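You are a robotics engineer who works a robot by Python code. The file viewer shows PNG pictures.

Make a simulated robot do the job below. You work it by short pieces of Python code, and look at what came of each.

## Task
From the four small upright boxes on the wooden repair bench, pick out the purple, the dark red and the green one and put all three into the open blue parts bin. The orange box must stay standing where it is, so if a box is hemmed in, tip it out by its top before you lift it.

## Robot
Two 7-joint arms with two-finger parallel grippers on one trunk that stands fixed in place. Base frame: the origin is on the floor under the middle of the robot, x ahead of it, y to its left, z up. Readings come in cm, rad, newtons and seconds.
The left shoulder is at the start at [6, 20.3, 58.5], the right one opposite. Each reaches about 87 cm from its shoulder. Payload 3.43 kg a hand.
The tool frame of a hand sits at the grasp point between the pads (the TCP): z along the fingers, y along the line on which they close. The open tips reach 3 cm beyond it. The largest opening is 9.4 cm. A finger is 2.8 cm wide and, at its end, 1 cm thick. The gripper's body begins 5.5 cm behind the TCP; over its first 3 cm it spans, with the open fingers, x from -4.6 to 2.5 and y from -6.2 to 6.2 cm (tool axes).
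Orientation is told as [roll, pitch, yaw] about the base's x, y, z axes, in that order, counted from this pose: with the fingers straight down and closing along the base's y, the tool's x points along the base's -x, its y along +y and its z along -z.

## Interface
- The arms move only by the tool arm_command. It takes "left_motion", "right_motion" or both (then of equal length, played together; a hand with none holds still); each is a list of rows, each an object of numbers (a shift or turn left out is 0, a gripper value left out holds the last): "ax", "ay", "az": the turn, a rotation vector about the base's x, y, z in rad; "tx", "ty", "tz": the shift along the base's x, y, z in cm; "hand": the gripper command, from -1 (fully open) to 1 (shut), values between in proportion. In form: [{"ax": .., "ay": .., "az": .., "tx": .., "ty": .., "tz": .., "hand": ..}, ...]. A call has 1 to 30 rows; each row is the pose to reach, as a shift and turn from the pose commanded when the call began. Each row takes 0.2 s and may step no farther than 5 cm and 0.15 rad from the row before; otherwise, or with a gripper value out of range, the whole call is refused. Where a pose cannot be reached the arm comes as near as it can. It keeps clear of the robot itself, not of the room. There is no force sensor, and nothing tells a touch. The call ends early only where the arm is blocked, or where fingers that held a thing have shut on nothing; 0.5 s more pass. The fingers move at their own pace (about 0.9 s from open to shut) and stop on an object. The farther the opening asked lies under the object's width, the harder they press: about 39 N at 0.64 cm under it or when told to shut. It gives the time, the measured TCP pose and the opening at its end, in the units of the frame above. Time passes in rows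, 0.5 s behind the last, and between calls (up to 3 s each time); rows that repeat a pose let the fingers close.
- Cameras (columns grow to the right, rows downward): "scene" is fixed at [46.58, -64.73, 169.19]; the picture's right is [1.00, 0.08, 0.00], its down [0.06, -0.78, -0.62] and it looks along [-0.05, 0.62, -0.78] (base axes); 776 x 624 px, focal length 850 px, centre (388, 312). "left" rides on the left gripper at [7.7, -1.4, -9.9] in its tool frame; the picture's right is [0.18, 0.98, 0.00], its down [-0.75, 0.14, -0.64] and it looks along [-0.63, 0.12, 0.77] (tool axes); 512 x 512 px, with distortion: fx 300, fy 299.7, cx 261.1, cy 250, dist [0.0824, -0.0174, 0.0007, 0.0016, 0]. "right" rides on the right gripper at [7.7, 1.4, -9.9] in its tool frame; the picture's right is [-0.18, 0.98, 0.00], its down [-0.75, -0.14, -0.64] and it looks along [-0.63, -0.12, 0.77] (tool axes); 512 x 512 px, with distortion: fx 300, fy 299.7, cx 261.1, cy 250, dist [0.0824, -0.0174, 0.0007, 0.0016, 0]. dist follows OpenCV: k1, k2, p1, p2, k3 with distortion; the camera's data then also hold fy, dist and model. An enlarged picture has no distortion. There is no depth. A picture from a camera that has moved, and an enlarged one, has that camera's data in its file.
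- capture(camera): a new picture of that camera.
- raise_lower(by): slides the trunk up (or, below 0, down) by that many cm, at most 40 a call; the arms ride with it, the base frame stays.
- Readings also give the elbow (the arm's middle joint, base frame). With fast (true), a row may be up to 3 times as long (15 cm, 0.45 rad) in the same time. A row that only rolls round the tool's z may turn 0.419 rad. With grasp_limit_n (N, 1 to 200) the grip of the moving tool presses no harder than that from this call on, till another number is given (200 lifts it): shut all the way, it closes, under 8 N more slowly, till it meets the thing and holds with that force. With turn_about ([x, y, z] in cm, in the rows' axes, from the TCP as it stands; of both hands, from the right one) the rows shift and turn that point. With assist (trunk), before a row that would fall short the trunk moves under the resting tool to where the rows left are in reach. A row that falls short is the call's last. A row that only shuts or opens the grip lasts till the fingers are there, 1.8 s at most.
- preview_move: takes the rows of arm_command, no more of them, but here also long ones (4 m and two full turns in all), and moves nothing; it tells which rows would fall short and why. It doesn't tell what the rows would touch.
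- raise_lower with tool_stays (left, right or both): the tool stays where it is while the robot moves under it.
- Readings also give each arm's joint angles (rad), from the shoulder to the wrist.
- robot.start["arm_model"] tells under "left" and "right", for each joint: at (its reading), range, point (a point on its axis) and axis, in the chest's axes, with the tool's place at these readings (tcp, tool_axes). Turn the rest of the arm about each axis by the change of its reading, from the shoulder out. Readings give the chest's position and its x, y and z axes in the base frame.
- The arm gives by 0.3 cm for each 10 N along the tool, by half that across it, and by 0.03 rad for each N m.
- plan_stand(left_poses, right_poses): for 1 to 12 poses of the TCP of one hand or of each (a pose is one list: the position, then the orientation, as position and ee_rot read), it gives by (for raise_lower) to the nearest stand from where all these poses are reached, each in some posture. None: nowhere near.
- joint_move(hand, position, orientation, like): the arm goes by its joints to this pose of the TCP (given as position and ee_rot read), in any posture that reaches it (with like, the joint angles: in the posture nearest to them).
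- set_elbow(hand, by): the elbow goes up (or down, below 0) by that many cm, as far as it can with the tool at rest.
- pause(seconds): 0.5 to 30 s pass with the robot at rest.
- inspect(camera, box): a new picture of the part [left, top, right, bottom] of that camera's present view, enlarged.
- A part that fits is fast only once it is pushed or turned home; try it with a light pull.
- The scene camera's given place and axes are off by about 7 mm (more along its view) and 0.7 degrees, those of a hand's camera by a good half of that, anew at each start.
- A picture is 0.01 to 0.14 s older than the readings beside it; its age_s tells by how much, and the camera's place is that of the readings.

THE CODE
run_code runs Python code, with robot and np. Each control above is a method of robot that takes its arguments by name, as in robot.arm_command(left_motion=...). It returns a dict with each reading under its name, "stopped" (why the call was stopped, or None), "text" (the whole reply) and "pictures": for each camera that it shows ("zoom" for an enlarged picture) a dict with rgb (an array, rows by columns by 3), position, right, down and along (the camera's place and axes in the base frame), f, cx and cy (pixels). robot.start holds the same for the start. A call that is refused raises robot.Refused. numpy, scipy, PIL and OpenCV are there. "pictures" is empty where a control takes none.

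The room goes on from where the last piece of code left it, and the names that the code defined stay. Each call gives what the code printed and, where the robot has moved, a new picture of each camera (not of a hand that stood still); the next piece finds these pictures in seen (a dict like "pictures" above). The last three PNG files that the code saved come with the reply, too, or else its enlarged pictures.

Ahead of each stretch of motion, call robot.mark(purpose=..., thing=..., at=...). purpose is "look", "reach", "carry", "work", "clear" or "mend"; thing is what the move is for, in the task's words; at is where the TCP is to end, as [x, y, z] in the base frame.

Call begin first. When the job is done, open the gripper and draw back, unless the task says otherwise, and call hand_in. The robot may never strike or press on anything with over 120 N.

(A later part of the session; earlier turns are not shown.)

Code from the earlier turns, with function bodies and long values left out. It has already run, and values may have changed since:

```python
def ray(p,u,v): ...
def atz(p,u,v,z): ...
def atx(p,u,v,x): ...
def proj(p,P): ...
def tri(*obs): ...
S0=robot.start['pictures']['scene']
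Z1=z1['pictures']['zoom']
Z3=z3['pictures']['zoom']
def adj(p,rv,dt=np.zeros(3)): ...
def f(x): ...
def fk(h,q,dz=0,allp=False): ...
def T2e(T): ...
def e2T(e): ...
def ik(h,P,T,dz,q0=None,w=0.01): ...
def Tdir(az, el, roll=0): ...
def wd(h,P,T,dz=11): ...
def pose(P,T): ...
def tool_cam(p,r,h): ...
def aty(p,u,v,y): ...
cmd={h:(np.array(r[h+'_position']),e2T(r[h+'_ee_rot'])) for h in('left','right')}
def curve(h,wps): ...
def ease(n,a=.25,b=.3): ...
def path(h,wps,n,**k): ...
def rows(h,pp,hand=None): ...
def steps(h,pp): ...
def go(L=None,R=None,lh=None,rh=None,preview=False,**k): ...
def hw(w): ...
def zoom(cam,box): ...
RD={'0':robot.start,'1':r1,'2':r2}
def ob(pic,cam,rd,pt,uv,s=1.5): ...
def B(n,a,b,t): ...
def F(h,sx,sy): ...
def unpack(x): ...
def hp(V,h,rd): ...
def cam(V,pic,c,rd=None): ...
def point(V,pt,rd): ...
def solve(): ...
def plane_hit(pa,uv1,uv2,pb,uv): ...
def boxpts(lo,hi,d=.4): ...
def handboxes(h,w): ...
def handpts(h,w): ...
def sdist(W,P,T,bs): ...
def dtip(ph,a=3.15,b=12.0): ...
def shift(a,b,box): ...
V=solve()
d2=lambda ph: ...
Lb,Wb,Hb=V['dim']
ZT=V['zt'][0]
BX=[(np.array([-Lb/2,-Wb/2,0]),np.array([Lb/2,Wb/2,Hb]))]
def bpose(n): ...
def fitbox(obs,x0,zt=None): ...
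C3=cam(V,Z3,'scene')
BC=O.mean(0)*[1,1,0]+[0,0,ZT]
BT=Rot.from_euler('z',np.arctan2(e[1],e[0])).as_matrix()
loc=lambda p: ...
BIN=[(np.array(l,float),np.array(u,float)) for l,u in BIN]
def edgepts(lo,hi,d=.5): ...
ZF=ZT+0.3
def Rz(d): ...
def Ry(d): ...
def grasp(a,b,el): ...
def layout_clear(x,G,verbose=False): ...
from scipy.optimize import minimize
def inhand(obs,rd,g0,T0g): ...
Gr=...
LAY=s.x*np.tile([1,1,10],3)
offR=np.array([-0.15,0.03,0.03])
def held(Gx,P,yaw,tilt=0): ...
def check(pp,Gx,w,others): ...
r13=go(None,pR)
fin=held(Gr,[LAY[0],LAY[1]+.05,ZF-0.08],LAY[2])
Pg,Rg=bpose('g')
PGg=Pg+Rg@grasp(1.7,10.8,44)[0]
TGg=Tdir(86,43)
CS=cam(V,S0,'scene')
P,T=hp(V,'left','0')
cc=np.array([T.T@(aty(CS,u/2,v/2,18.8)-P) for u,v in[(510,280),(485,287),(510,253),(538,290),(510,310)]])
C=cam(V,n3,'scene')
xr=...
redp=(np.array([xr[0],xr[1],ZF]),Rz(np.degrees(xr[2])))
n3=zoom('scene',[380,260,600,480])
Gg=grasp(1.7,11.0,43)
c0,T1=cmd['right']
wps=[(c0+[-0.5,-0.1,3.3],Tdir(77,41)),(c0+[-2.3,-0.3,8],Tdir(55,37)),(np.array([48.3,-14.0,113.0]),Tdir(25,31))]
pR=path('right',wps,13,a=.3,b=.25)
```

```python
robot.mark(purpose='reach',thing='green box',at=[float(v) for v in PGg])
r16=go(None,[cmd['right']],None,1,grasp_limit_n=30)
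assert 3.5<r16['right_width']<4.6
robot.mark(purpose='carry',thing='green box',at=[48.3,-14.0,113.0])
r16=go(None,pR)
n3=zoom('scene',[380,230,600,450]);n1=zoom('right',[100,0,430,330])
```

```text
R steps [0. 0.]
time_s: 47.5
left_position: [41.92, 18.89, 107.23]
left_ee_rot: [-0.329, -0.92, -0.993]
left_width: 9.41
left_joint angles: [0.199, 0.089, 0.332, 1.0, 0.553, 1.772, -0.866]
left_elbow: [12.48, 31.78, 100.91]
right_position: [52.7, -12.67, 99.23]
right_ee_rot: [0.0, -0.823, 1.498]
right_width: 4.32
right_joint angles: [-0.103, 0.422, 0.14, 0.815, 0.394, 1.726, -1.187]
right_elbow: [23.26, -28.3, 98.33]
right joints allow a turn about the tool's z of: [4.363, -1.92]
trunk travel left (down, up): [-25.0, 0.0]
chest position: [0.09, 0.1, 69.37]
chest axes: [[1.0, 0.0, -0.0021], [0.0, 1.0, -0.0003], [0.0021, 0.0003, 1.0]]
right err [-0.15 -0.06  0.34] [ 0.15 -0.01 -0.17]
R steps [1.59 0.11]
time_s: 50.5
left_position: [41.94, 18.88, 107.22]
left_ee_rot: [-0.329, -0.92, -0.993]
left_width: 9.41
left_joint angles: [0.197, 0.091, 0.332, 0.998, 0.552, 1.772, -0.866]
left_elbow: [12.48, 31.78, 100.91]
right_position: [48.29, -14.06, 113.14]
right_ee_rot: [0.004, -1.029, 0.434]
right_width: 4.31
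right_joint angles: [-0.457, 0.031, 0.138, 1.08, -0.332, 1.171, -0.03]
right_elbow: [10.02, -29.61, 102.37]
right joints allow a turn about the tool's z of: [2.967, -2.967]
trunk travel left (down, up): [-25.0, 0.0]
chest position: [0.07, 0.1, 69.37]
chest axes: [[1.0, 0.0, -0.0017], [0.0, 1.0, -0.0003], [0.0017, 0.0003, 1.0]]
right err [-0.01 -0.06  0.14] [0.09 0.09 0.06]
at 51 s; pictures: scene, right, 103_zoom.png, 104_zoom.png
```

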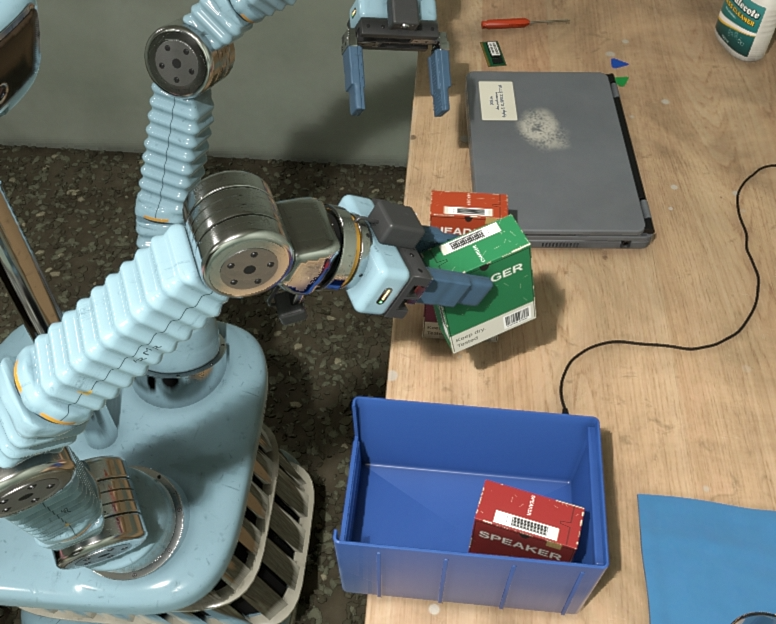

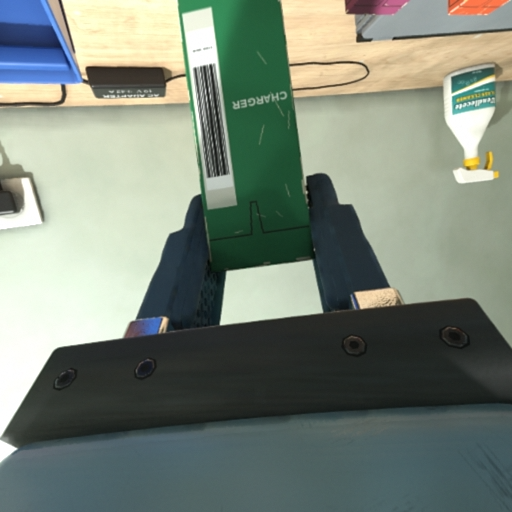

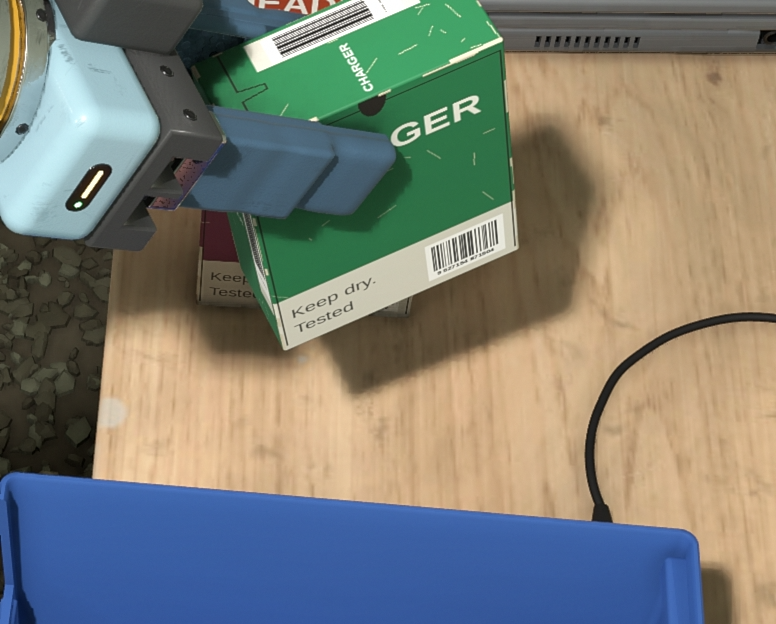

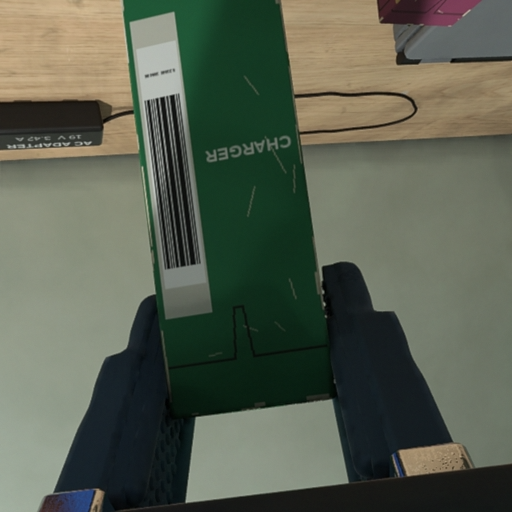

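```python
RD['16']=r16;C=cam(V,n3,'scene');Cr=cam(V,n1,'right','16')
Gg=inhand([(C,(1,-1,1),(502,40)),(C,(1,-1,0),(518,249)),(C,(-1,-1,0),(285,350)),(Cr,(-1,-1,1),(174,418)),(Cr,(-1,1,1),(333,398))],'16',*Gg)
Gp=grasp(1.5,10.9,50)
G=[Gr,Gg,Gp];xr3=[xr[0],xr[1],np.degrees(xr[2])]
bias=np.array([0,0, 0,0,.2,0, 0,0,.2,0,.2,0])
s=minimize(lambda y:np.log(np.exp(-6*(layout_clear(np.r_[xr3,y*np.tile([1,1,10],2)],G)-bias)[2:]).sum()),LAY[3:]/np.tile([1,1,10],2),method='BFGS',options=dict(maxiter=40,eps=1e-2))
LAY=np.r_[xr3,s.x*np.tile([1,1,10],2)];layout_clear(LAY,G,True)
offR=np.array([-0.08,-0.03,0.08])
gx,gy,gw=LAY[3:6]
fin=held(Gg,[gx,gy,ZF-0.02],gw)
wps=[held(Gg,[50.6,-22.5,102.6],8,11),held(Gg,[50.4,gy+.2,100.6],gw+2,8),held(Gg,[51.2,gy+.25,94],gw+1,2),fin]
pR=path('right',wps,17,a=.2,b=.5)
check(pR,Gg,4.3,[redp])
rr=go(None,pR,preview=True)
```

```text
grasp [-2.96  0.03 11.1 ] [-0.28 -0.7  -0.04] 4.516903464125619
[ 57.   -30.98 -14.18] [0.84 0.81] 54.7
[ 51.95 -25.29   1.64] [2.23 0.49 0.8  0.65] 52.1
[ 46.29 -30.02  -9.22] [0.62 0.64 1.65 6.27 0.87 0.6 ] 52.1
[ 47.94 -14.59 113.08] 60.0 hand 9.06 15.28 box 4.46 12.62 z 101.89
[ 47.38 -15.79 113.08] 59.7 hand 9.41 14.44 box 3.29 11.66 z 101.89
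[ 46.67 -17.56 113.07] 59.3 hand 9.89 13.38 box 1.81 10.22 z 101.88
[ 46.07 -19.56 113.04] 58.9 hand 9.86 12.42 box 1.44 8.35 z 101.85
[ 45.73 -21.45 113.  ] 58.7 hand 9.88 11.77 box 1.4 6.44 z 101.81
[ 45.62 -23.23 112.93] 58.7 hand 9.72 11.36 box 1.41 4.59 z 101.75
[ 45.83 -25.14 111.71] 58.4 hand 8.5 10.03 box 2.14 1.92 z 100.51
[ 46.24 -25.32 110.04] 57.9 hand 6.81 8.4 box 1.96 1.08 z 98.84
[ 46.9  -25.25 108.04] 57.1 hand 4.79 6.47 box 1.94 1.09 z 96.86
[ 47.56 -25.18 106.07] 56.2 hand 2.86 4.72 box 1.91 1.1 z 94.91
[ 48.   -25.17 104.41] 55.3 hand 1.48 3.36 box 1.93 1.07 z 93.26
[ 48.32 -25.19 103.  ] 54.4 hand 1.14 2.22 box 1.99 1.01 z 91.87
[ 48.57 -25.23 101.83] 53.7 hand 0.9 1.3 box 2.06 0.95 z 90.71
[ 48.75 -25.27 100.89] 53.1 hand 0.83 0.99 box 2.12 0.88 z 89.78
[ 48.88 -25.31 100.19] 52.6 hand 0.84 0.86 box 2.17 0.84 z 89.08
[ 48.95 -25.33  99.72] 52.3 hand 0.83 0.78 box 2.21 0.82 z 88.62
[ 48.99 -25.35  99.5 ] 52.1 hand 0.83 0.75 box 2.23 0.8 z 88.4
R steps [2.27 0.07]
every row is in reach
at 51 s; pictures: scene
```

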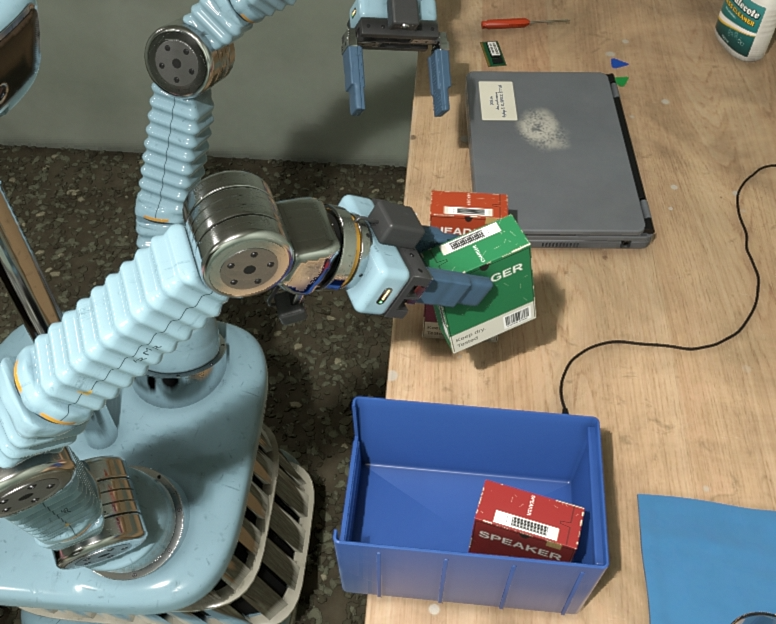

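```python
wps=[held(Gg,[50.6,-22.8,102.8],8,11),held(Gg,[50.4,gy+.55,100.6],gw+2,8),held(Gg,[51.2,gy+.25,94],gw+1,2),fin]
pR=path('right',wps,19,a=.2,b=.5)+[fin]*2
robot.mark(purpose='carry',thing='green box',at=[float(v) for v in fin[0]])
r17=go(None,pR,None,[None]*20+[hw(5.2)])
n3=zoom('scene',[320,360,630,624]);zz=zoom('scene',[400,190,560,350])
```

```text
R steps [2.01 0.07]
time_s: 55.0
left_position: [41.93, 18.86, 107.22]
left_ee_rot: [-0.329, -0.92, -0.993]
left_width: 9.41
left_joint angles: [0.197, 0.091, 0.332, 0.998, 0.552, 1.77, -0.866]
left_elbow: [12.42, 31.88, 101.39]
right_position: [48.95, -25.31, 99.68]
right_ee_rot: [-0.011, -0.836, 0.038]
right_width: 5.21
right_joint angles: [-0.304, -0.145, 0.037, 1.555, -0.55, 1.026, 0.269]
right_elbow: [4.62, -32.58, 101.74]
right joints allow a turn about the tool's z of: [2.793, -3.316]
trunk travel left (down, up): [-25.0, 0.0]
chest position: [0.06, 0.09, 69.37]
chest axes: [[1.0, 0.0, -0.0016], [0.0, 1.0, -0.0001], [0.0016, 0.0001, 1.0]]
right err [-0.12  0.01  0.26] [-0.14 -0.21  0.11]
at 55 s; pictures: scene, right, 109_zoom.png, 110_zoom.png
```

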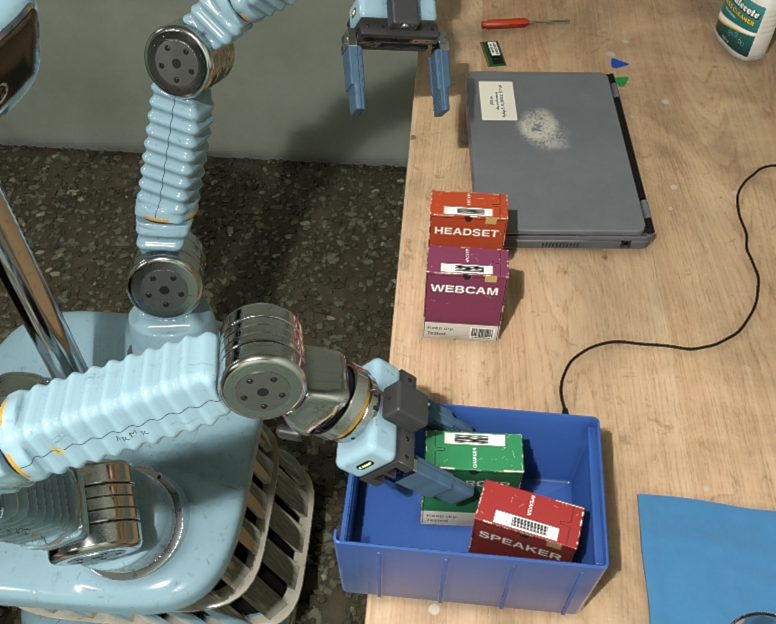

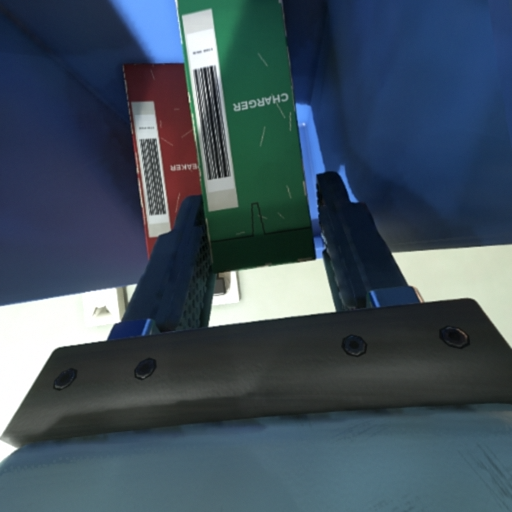

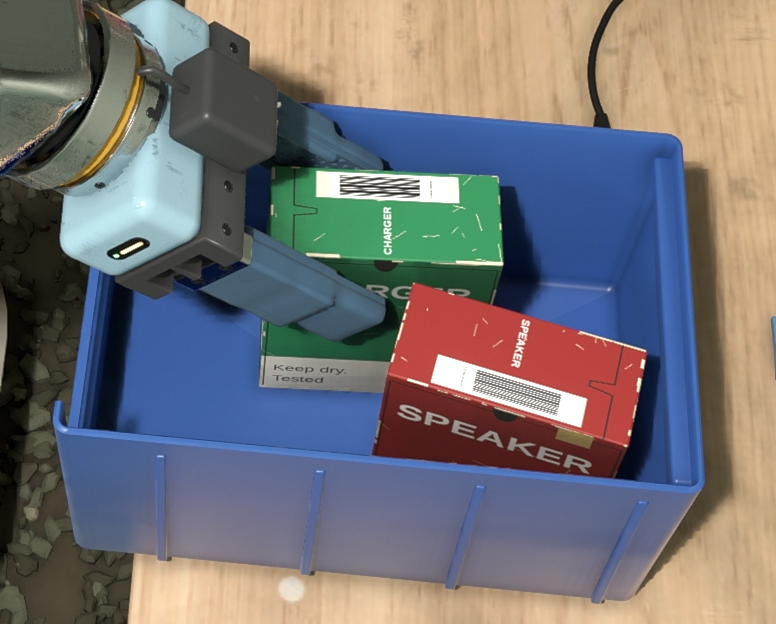

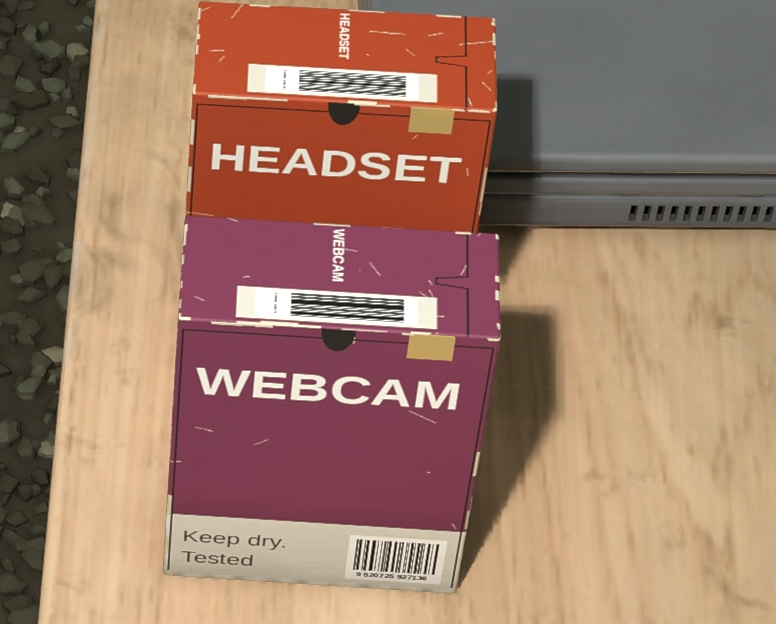

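```python
C=cam(V,n3,'scene')
xg=fitbox([(C,(-1,1,1),(271,167)),(C,(1,1,1),(499,176)),(C,(1,-1,1),(503,264)),(C,(-1,-1,0),(258,388))],[gx,gy,np.radians(gw)],ZF)
grp=(np.array([xg[0],xg[1],ZF]),Rz(np.degrees(xg[2])))
C=cam(V,zz,'scene')
V['p']=fitbox([(C,(-1,1,1),(186,216)),(C,(1,1,1),(499,233)),(C,(1,-1,1),(500,339)),(C,(-1,-1,1),(179,321)),(C,(-1,-1,0),(164,574)),(C,(1,-1,0),(458,593))],V['p'])
offR=np.array([-0.12,0.05,0.15])
gp=held(Gp,bpose('p')[0],np.degrees(V['p'][2]))
c0,T1=cmd['right'];T2=gp[1]
wps=[(c0+[-2.2,0,4.0],T1),(np.array([45.6,-22.5,105.4]),Tdir(1,44)),(np.array([44.3,-6,105.0]),Tdir(0,49)),(gp[0]+[-2.8,-0.1,3.6],T2),gp]
pR=path('right',wps,20,a=.3,b=.35)
check(pR[:8],None,5.2,[grp,redp]);check(pR[8:],None,7.2,[bpose('p'),bpose('o')])
D=[min(sdist(handpts('right',5.2 if i<8 else 7.2)@T.T+P+offR,*q) for q in[(BC,BT,BIN),(*bpose('p'),BX),(*bpose('o'),BX),(*grp,BX)]) for i,(P,T) in enumerate(pR)]
assert min(D[:4])>.25 and min(D[5:])>.9
robot.mark(purpose='reach',thing='purple box',at=[float(v) for v in gp[0]])
r18=go(None,pR,None,[None]*8+[hw(7.2)]*12)
n3=zoom('scene',[370,170,560,350])
```

```text
fit [ 51.99 -25.2 ] 1.8468099660794628 res 2.036215566799683
fit [51.06 -1.41] 0.023590376977164592 res 1.6465394163352869
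[ 48.71 -25.27 100.03] 52.4 hand 0.34 0.6 0.92
[ 48.26 -25.27 100.87] 52.9 hand 0.39 0.59 1.35
[ 47.65 -25.27 102.  ] 53.6 hand 0.68 0.58 2.08
[ 46.92 -25.27 103.29] 54.3 hand 0.83 0.57 3.34
[ 46.08 -24.44 104.72] 55.3 hand 1.2 1.38 5.03
[ 45.43 -22.15 105.55] 56.1 hand 2.12 2.31 6.55
[ 45.1  -19.97 105.54] 56.2 hand 2.67 2.43 7.78
[ 44.82 -17.59 105.52] 56.4 hand 1.94 3.38 9.47
[ 44.59 -15.1  105.48] 56.7 hand 1.95 7.56 16.21
[ 44.4  -12.57 105.42] 57.0 hand 3.53 5.26 13.72
[ 44.27 -10.06 105.34] 57.5 hand 5.79 3.3 11.27
[ 44.2   -7.66 105.24] 58.1 hand 8.09 2.52 8.94
[ 44.2   -5.4  105.07] 58.7 hand 10.29 2.39 6.75
[ 44.61  -2.87 104.07] 58.8 hand 12.49 1.4 4.03
[ 45.2   -1.55 102.81] 58.5 hand 13.59 1.51 2.47
[ 45.88  -1.46 101.72] 58.0 hand 13.62 1.59 2.37
[ 46.68  -1.43 100.69] 57.5 hand 13.65 1.62 1.91
[47.39 -1.41 99.86] 57.2 hand 13.65 1.64 1.83
[47.87 -1.41 99.28] 57.0 hand 13.6 1.64 1.82
[48.11 -1.41 99.02] 56.9 hand 13.58 1.64 1.82
R steps [2.75 0.02]
time_s: 59.4
left_position: [41.92, 19.0, 107.28]
left_ee_rot: [-0.329, -0.921, -0.993]
left_width: 9.41
left_joint angles: [0.197, 0.091, 0.332, 0.998, 0.552, 1.772, -0.866]
left_elbow: [12.65, 32.23, 101.22]
right_position: [47.97, -1.43, 98.96]
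right_ee_rot: [0.0, -0.702, 0.004]
right_width: 7.2
right_joint angles: [-0.572, 0.265, 0.379, 1.316, -0.85, 1.401, 0.867]
right_elbow: [15.86, -24.04, 102.43]
right joints allow a turn about the tool's z of: [2.094, -3.84]
trunk travel left (down, up): [-25.0, 0.0]
chest position: [0.08, 0.13, 69.37]
chest axes: [[1.0, 0.0, -0.0018], [0.0, 1.0, -0.0007], [0.0018, 0.0007, 1.0]]
right err [-0.26  0.03  0.09] [ 0.   -0.22  0.21]
at 59 s; pictures: scene, right, 113_zoom.png
```

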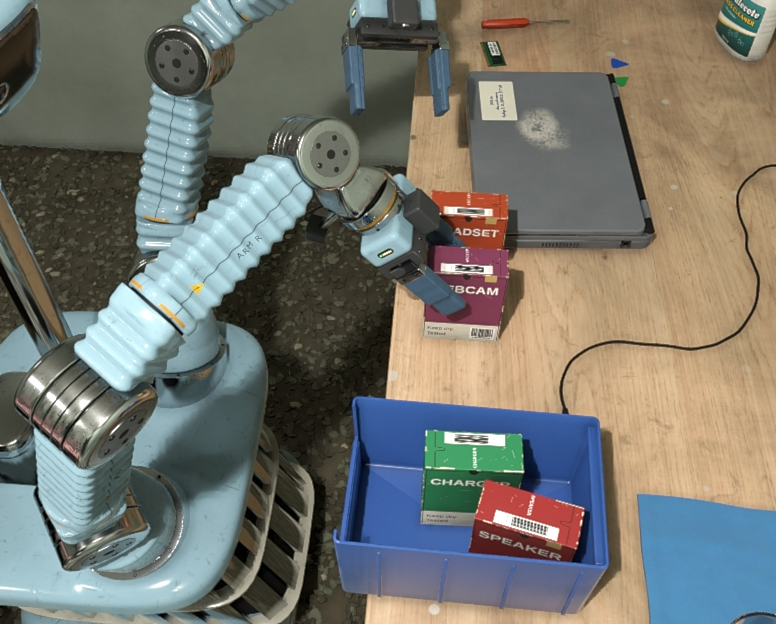

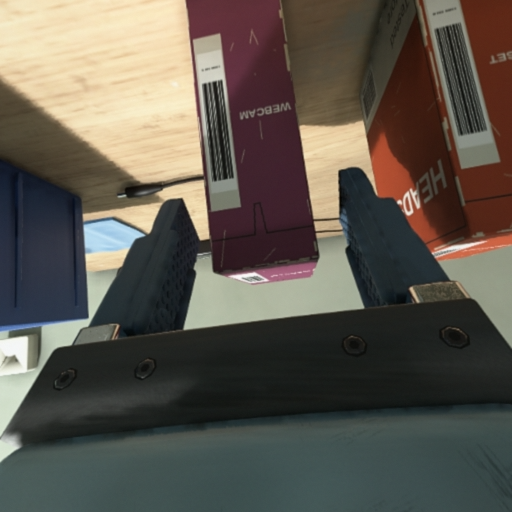

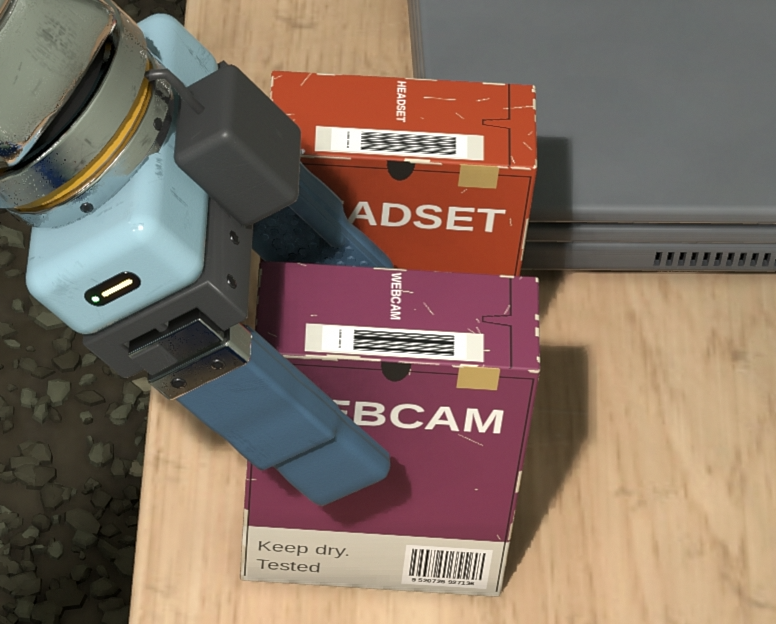

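```python
Gp=grasp(1.4,10.85,50);G=[Gr,Gg,Gp];xg3=[xg[0],xg[1],np.degrees(xg[2])]
bias=np.array([0,0, 0,0,.2,0, .35,0,.2,0,.2,0])
s=minimize(lambda y:np.log(np.exp(-6*(layout_clear(np.r_[xr3,xg3,y*[1,1,10]],G)-bias)[6:]).sum()),LAY[6:]/[1,1,10],method='BFGS',options=dict(maxiter=40,eps=1e-2))
LAY=np.r_[xr3,xg3,s.x*[1,1,10]];layout_clear(LAY,G,True);px,py,pw=LAY[6:]
c0,T1=cmd['right'];piv=np.array([V['p'][0]-Lb/2,c0[1],ZT])-np.array([-0.2,0,0.05])
tipr=[(piv+Ry(-a_)@(c0-piv),Ry(-a_)@T1) for a_ in(1.5,5,9,13,16)]
sv=cmd['right'];cmd['right']=tipr[-1];c1,T2=tipr[-1]
wps=[(c1+[-0.8,-1.2,5],Ry(-1)@T2),(np.array([42.6,-9,112.2]),T2),(np.array([42.8,-20,113.1]),Rz(-3)@Ry(3)@T2),held(Gp,[px+.1,py-.1,101.9],pw,7)]
lift=path('right',wps,17,a=.2,b=.3);cmd['right']=sv
pR=tipr+lift
check(pR,Gp,4.3,[bpose('o'),grp,redp])
rr=go(None,pR,preview=True)
```

```text
[ 57.   -30.98 -14.18] [0.84 0.81] 54.7
[ 51.99 -25.2    1.85] [2.12 0.41 0.88 0.63] 52.2
[ 46.54 -29.95  -7.76] [0.9  0.61 1.4  6.05 0.82 0.58] 52.1
[47.82 -1.41 99.05] 56.3 hand 13.76 3.27 17.52 23.17 box 16.84 4.96 19.75 24.63 z 88.17
[47.16 -1.41 99.1 ] 54.8 hand 13.72 3.27 17.66 23.47 box 16.83 4.96 19.75 24.63 z 88.17
[46.4  -1.41 99.1 ] 53.2 hand 13.68 3.27 17.86 23.66 box 16.81 4.96 19.75 24.63 z 88.17
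[45.64 -1.41 99.06] 51.5 hand 13.68 3.28 18.08 23.81 box 16.79 4.96 19.75 24.63 z 88.17
[45.07 -1.41 98.99] 50.2 hand 13.69 3.37 18.27 23.91 box 16.78 4.96 19.76 24.63 z 88.17
[44.97 -1.5  99.67] 50.6 hand 13.63 3.57 18.33 23.85 box 16.69 5.05 19.67 24.54 z 88.86
[ 44.75  -1.77 101.15] 51.5 hand 13.49 4.14 18.17 23.63 box 16.42 5.32 19.4 24.26 z 90.35
[ 44.39  -2.38 103.31] 52.8 hand 13.38 4.78 17.87 23.26 box 15.82 5.92 18.81 23.66 z 92.52
[ 43.9   -3.38 105.85] 54.5 hand 13.5 6.56 17.17 22.82 box 14.83 6.92 17.82 22.66 z 95.06
[ 43.3   -4.83 108.56] 56.3 hand 13.3 9.34 16.51 22.25 box 13.38 8.38 16.39 21.2 z 97.77
[ 42.76  -6.62 110.89] 57.9 hand 12.9 12.26 15.95 21.61 box 11.59 10.21 14.79 19.55 z 100.09
[ 42.49  -8.61 112.26] 58.7 hand 12.3 14.66 15.13 20.65 box 9.66 12.34 12.99 17.81 z 101.44
[ 42.5  -10.85 112.66] 58.9 hand 11.21 16.64 13.75 19.13 box 7.48 14.63 10.83 15.66 z 101.84
[ 42.57 -13.57 112.96] 59.0 hand 10.24 19.02 12.28 17.39 box 4.92 17.39 8.25 13.01 z 102.12
[ 42.64 -16.5  113.16] 59.3 hand 9.83 21.64 11.13 15.77 box 2.52 20.35 5.58 10.17 z 102.3
[ 42.68 -19.39 113.25] 59.6 hand 9.92 24.26 10.61 14.53 box 1.95 23.26 3.44 7.47 z 102.36
[ 42.66 -22.12 113.19] 59.9 hand 9.8 26.74 10.53 13.78 box 1.88 26.0 2.82 5.19 z 102.29
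[ 42.58 -24.66 113.  ] 60.3 hand 9.61 29.04 10.27 13.33 box 2.64 28.53 2.55 3.76 z 102.07
[ 42.49 -26.66 112.75] 60.6 hand 9.75 30.86 9.99 12.94 box 4.23 30.52 2.26 3.26 z 101.82
[ 42.4  -28.13 112.53] 60.9 hand 9.58 32.21 9.8 12.74 box 4.25 31.98 2.0 2.87 z 101.59
[ 42.35 -29.06 112.37] 61.0 hand 9.14 33.06 9.67 12.64 box 3.32 32.91 1.86 2.64 z 101.43
[ 42.32 -29.47 112.3 ] 61.1 hand 8.97 33.43 9.61 12.61 box 2.93 33.31 1.93 2.55 z 101.36
R steps [3.14 0.07]
every row is in reach
at 59 s; pictures: scene
```

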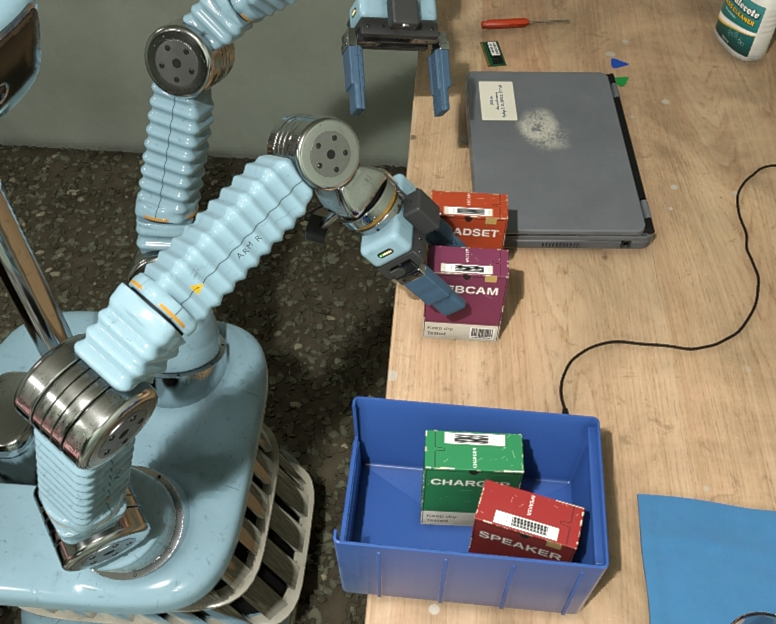

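```python
r19=go(None,[cmd['right']],None,1,grasp_limit_n=30)
assert 3.5<r19['right_width']<4.6
robot.mark(purpose='carry',thing='purple box',at=[float(v) for v in held(Gp,[px,py,ZF],pw)[0]])
r19=go(None,pR)
n3=zoom('scene',[330,370,560,600]);n1=zoom('right',[100,0,430,330])
```

```text
R steps [0. 0.]
time_s: 61.4
left_position: [41.91, 18.99, 107.28]
left_ee_rot: [-0.329, -0.921, -0.993]
left_width: 9.41
left_joint angles: [0.197, 0.091, 0.332, 0.998, 0.552, 1.772, -0.866]
left_elbow: [12.65, 32.23, 101.22]
right_position: [47.89, -1.38, 98.93]
right_ee_rot: [-0.004, -0.703, 0.002]
right_width: 4.32
right_joint angles: [-0.578, 0.269, 0.377, 1.309, -0.855, 1.408, 0.873]
right_elbow: [15.57, -23.72, 102.6]
right joints allow a turn about the tool's z of: [2.094, -3.84]
trunk travel left (down, up): [-25.0, 0.0]
chest position: [0.08, 0.13, 69.37]
chest axes: [[1.0, 0.0, -0.0018], [0.0, 1.0, -0.0007], [0.0018, 0.0007, 1.0]]
right err [-0.34  0.08  0.06] [-0.17 -0.28 -0.06]
R steps [3.14 0.07]
time_s: 67.1
left_position: [41.82, 18.93, 107.36]
left_ee_rot: [-0.329, -0.92, -0.993]
left_width: 9.41
left_joint angles: [0.197, 0.091, 0.332, 0.998, 0.552, 1.772, -0.866]
left_elbow: [12.9, 31.9, 101.25]
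right_position: [42.19, -29.32, 112.4]
right_ee_rot: [0.005, -0.82, -0.137]
right_width: 4.32
right_joint angles: [-0.379, -0.066, 0.143, 1.005, -0.689, 1.553, 0.278]
right_elbow: [7.31, -31.07, 102.24]
right joints allow a turn about the tool's z of: [2.618, -3.142]
trunk travel left (down, up): [-25.0, 0.0]
chest position: [0.06, 0.08, 69.37]
chest axes: [[1.0, 0.0, -0.0015], [0.0, 1.0, 0.0], [0.0015, 0.0, 1.0]]
right err [-0.25  0.2   0.25] [ 0.2  -0.01  0.12]
at 67 s; pictures: scene, right, 119_zoom.png, 120_zoom.png
```

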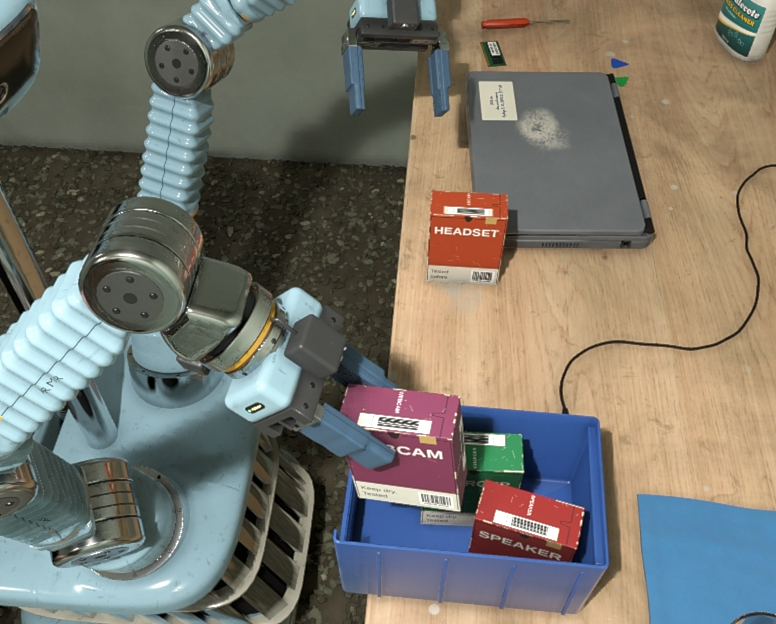

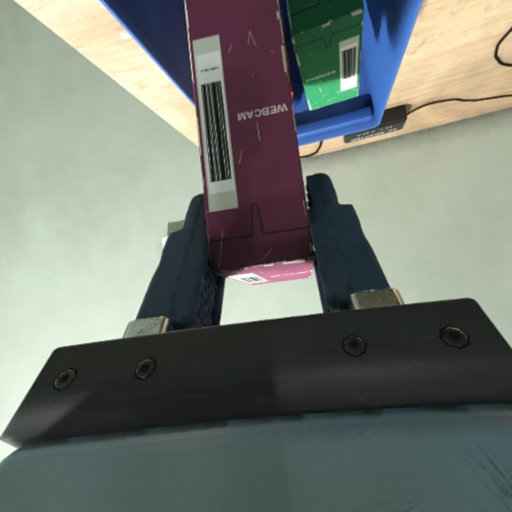

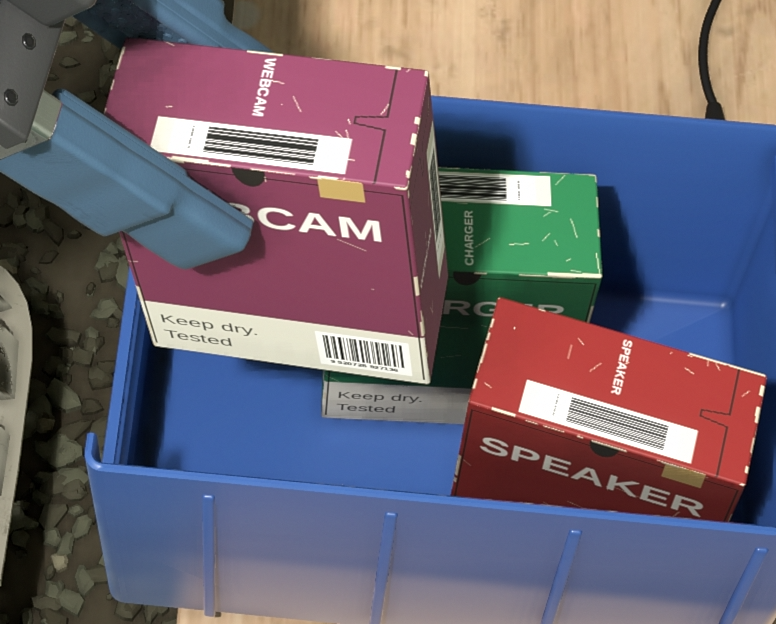

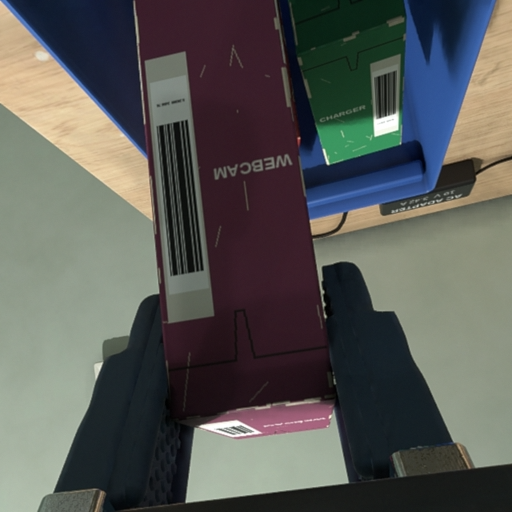

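```python
RD['19']=r19;C=cam(V,n3,'scene');Cr=cam(V,n1,'right','19')
Gp=inhand([(C,(-1,1,1),(126,40)),(C,(1,1,1),(427,70)),(C,(1,-1,1),(408,189)),(C,(1,-1,0),(429,384)),(C,(-1,-1,0),(151,345)),(Cr,(-1,-1,1),(175,421)),(Cr,(-1,1,1),(334,400))],'19',*Gp)
offR=np.array([-0.18,0.1,0.2])
fin=held(Gp,[px,py,ZF-0.02],pw)
pR=path('right',[held(Gp,[px+.15,py-.25,96.5],pw,3),held(Gp,[px+.05,py-.1,91.5],pw,0.5),fin],13,a=.25,b=.55)
check(pR,Gp,4.3,[grp,redp])
D=[]
for P,T in pR:
    R=T@Gp[1].T;W=np.r_[boxpts(*BX[0])@R.T+P+offR-R@Gp[0],handpts('right',4.3)@T.T+P+offR]
    D.append(min(sdist(W,*q) for q in[(BC,BT,BIN),(*grp,BX),(*redp,BX)]))
assert min(D)>.5
r20=go(None,pR+[fin]*2,None,[None]*14+[hw(5.15)])
n3=zoom('scene',[320,360,630,624])
```

```text
grasp [-3.19  0.16 10.74] [-0.42 -0.46 -0.56] 4.450895500617548
[ 42.33 -29.43 111.95] 60.9 hand 8.64 9.29 12.37 box 2.75 1.71 2.27 z 101.13
[ 42.47 -29.47 111.08] 60.3 hand 7.77 8.43 11.69 box 2.24 1.09 1.56 z 100.26
[ 42.67 -29.51 109.73] 59.5 hand 6.44 7.12 10.62 box 2.06 1.02 1.24 z 98.92
[ 42.87 -29.53 108.18] 58.4 hand 4.95 5.68 9.38 box 2.02 1.04 1.22 z 97.38
[ 43.03 -29.54 106.62] 57.4 hand 3.52 4.37 8.19 box 1.85 1.04 1.22 z 95.83
[ 43.18 -29.52 105.05] 56.3 hand 2.33 3.14 7.18 box 1.02 1.0 1.26 z 94.28
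[ 43.29 -29.48 103.55] 55.3 hand 1.83 1.95 6.48 box 0.96 0.95 1.3 z 92.79
[ 43.35 -29.45 102.27] 54.3 hand 1.69 0.96 6.17 box 0.93 0.91 1.34 z 91.52
[ 43.37 -29.43 101.2 ] 53.5 hand 1.3 0.73 6.12 box 0.91 0.89 1.37 z 90.46
[ 43.39 -29.4  100.36] 52.8 hand 1.13 0.72 6.11 box 0.91 0.86 1.38 z 89.62
[ 43.39 -29.38  99.73] 52.3 hand 1.12 0.71 6.1 box 0.9 0.84 1.39 z 88.99
[ 43.39 -29.37  99.32] 51.9 hand 1.14 0.71 6.1 box 0.9 0.83 1.4 z 88.58
[ 43.39 -29.36  99.13] 51.8 hand 1.14 0.71 6.1 box 0.9 0.82 1.4 z 88.4
R steps [1.57 0.02]
time_s: 70.5
left_position: [41.82, 18.92, 107.36]
left_ee_rot: [-0.329, -0.92, -0.993]
left_width: 9.41
left_joint angles: [0.197, 0.091, 0.332, 0.998, 0.552, 1.772, -0.866]
left_elbow: [12.84, 31.85, 100.88]
right_position: [43.37, -29.56, 99.03]
right_ee_rot: [-0.009, -0.707, -0.138]
right_width: 5.12
right_joint angles: [-0.305, -0.234, 0.031, 1.573, -0.604, 1.243, 0.379]
right_elbow: [2.25, -33.26, 101.45]
right joints allow a turn about the tool's z of: [2.793, -3.491]
trunk travel left (down, up): [-25.0, 0.0]
chest position: [0.05, 0.08, 69.36]
chest axes: [[1.0, 0.0, -0.0014], [0.0, 1.0, 0.0], [0.0014, 0.0, 1.0]]
right err [-0.2 -0.1  0.1] [ 0.02 -0.05  0.07]
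at 71 s; pictures: scene, right, 123_zoom.png
```

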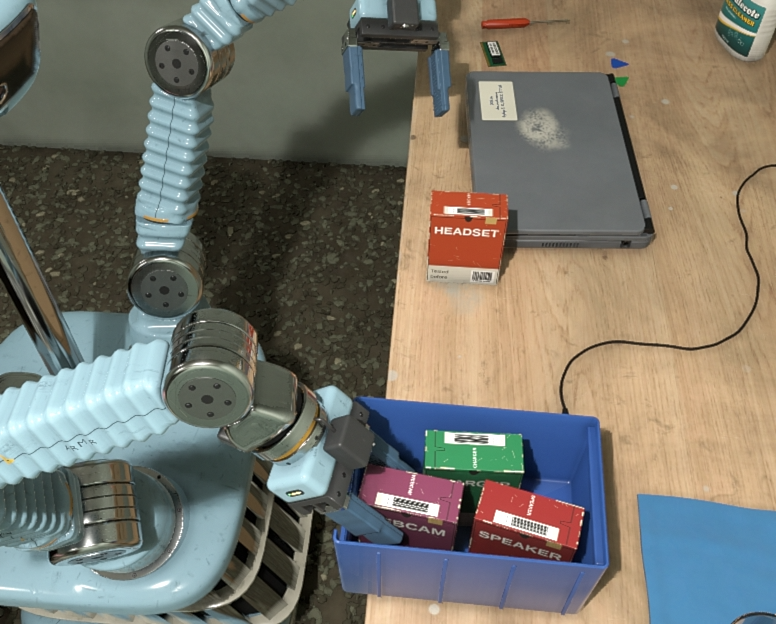

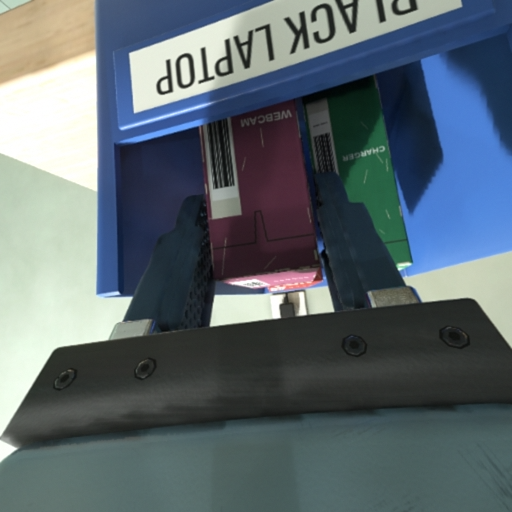

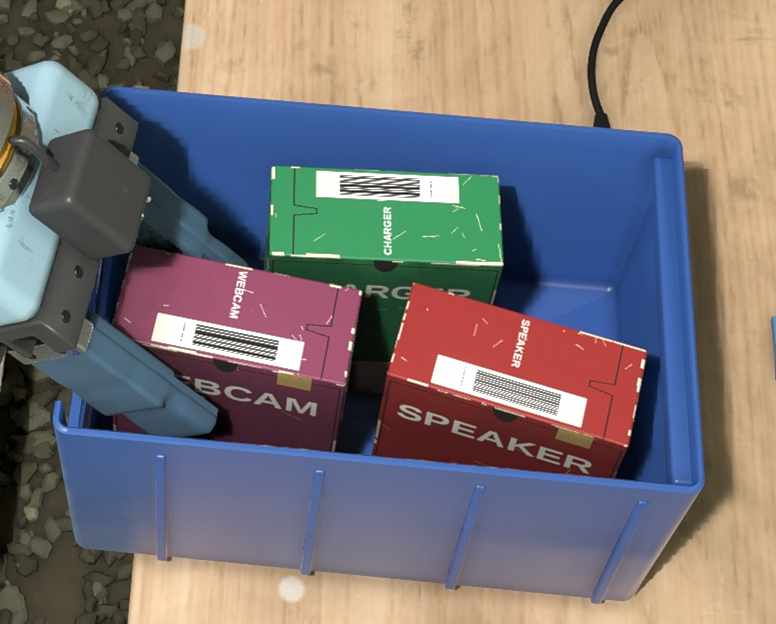

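```python
c0,T1=cmd['right']
end=c0-11.5*T1[:,2]+[0,0.2,1.5]
pR=path('right',[(end,T1)],9,a=.4,b=.35)
check(pR,None,5.15,[grp])
robot.mark(purpose='clear',thing='purple box',at=[float(v) for v in end])
r21=go(None,pR,None,[None]*5+[-1]*4)
zz=zoom('scene',[400,170,560,330]);n3=zoom('scene',[320,360,630,624])
print('orange shift px',shift(Z1,zz,(230,100,480,178)),'bin shift px',shift(Z3,n3,(130,490,660,600)))
```

```text
[ 43.11 -29.31  99.53] 52.0 hand 0.7 0.92
[ 42.49 -29.2  100.4 ] 52.4 hand 0.73 1.54
[ 41.53 -29.02 101.73] 53.2 hand 0.95 2.49
[ 40.33 -28.8  103.4 ] 54.2 hand 1.28 4.06
[ 39.12 -28.59 105.07] 55.2 hand 2.11 5.93
[ 37.92 -28.37 106.74] 56.4 hand 3.9 7.89
[ 36.9  -28.18 108.15] 57.3 hand 5.57 9.58
[ 36.27 -28.07 109.03] 58.0 hand 6.63 10.64
[ 36.02 -28.02 109.38] 58.2 hand 7.05 11.06
R steps [2.07 0.  ]
time_s: 72.6
left_position: [41.81, 18.93, 107.36]
left_ee_rot: [-0.329, -0.92, -0.993]
left_width: 9.41
left_joint angles: [0.197, 0.091, 0.332, 0.998, 0.552, 1.772, -0.866]
left_elbow: [12.52, 31.93, 101.44]
right_position: [35.77, -27.98, 109.28]
right_ee_rot: [-0.006, -0.707, -0.136]
right_width: 9.38
right_joint angles: [-0.344, -0.22, 0.227, 1.225, -0.653, 1.646, 0.367]
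right_elbow: [1.92, -32.63, 101.48]
right joints allow a turn about the tool's z of: [2.793, -3.491]
trunk travel left (down, up): [-25.0, 0.0]
chest position: [0.11, 0.01, 69.4]
chest axes: [[1.0, 0.0, -0.0013], [0.0, 1.0, -0.0001], [0.0013, 0.0001, 1.0]]
right err [-0.43  0.14  0.1 ] [ 0.15 -0.07  0.3 ]
orange shift px [-0.   -0.01] bin shift px [-0.01  0.  ]
at 73 s; pictures: scene, right, 126_zoom.png, 127_zoom.png
```

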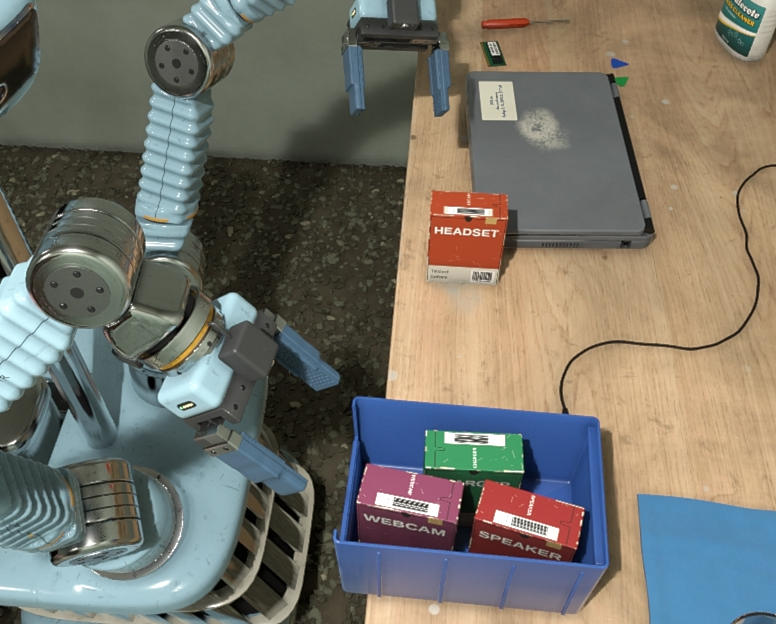

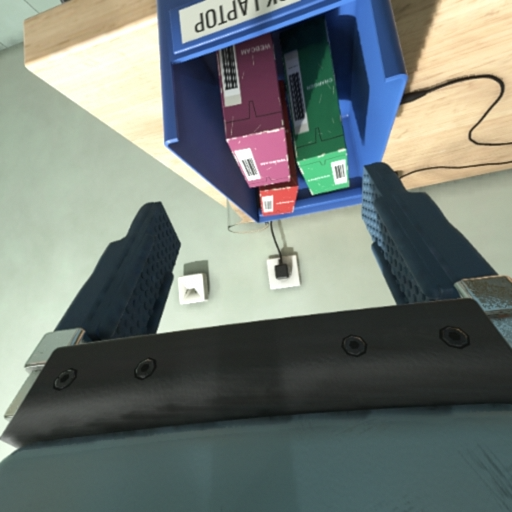

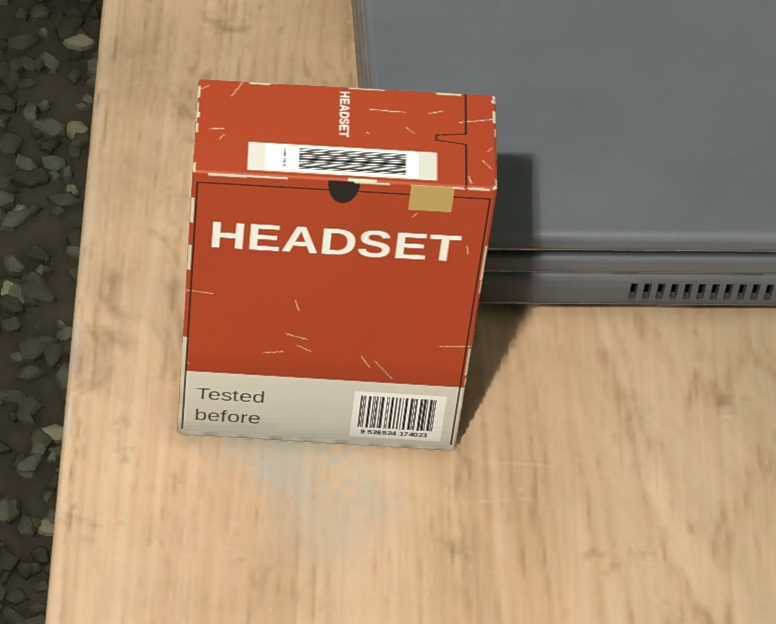

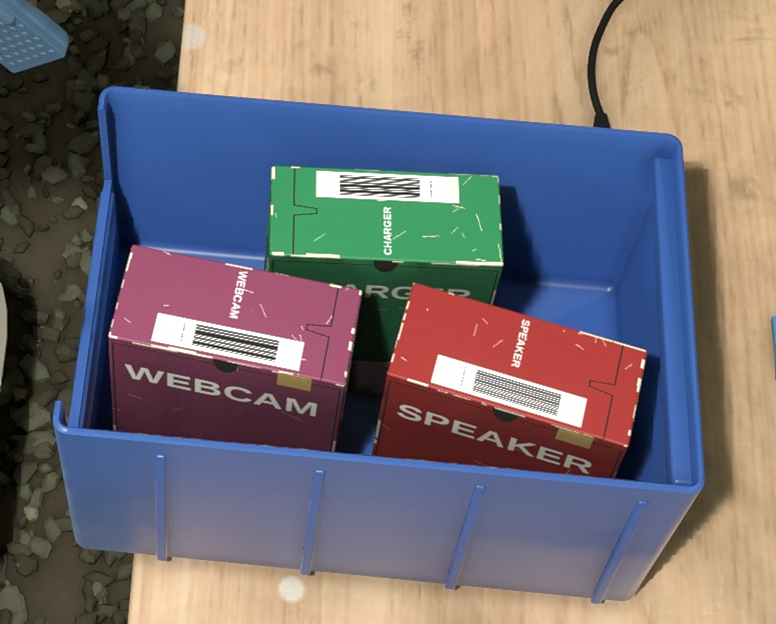

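Request:
hand_in()

```text
Handed in.
```

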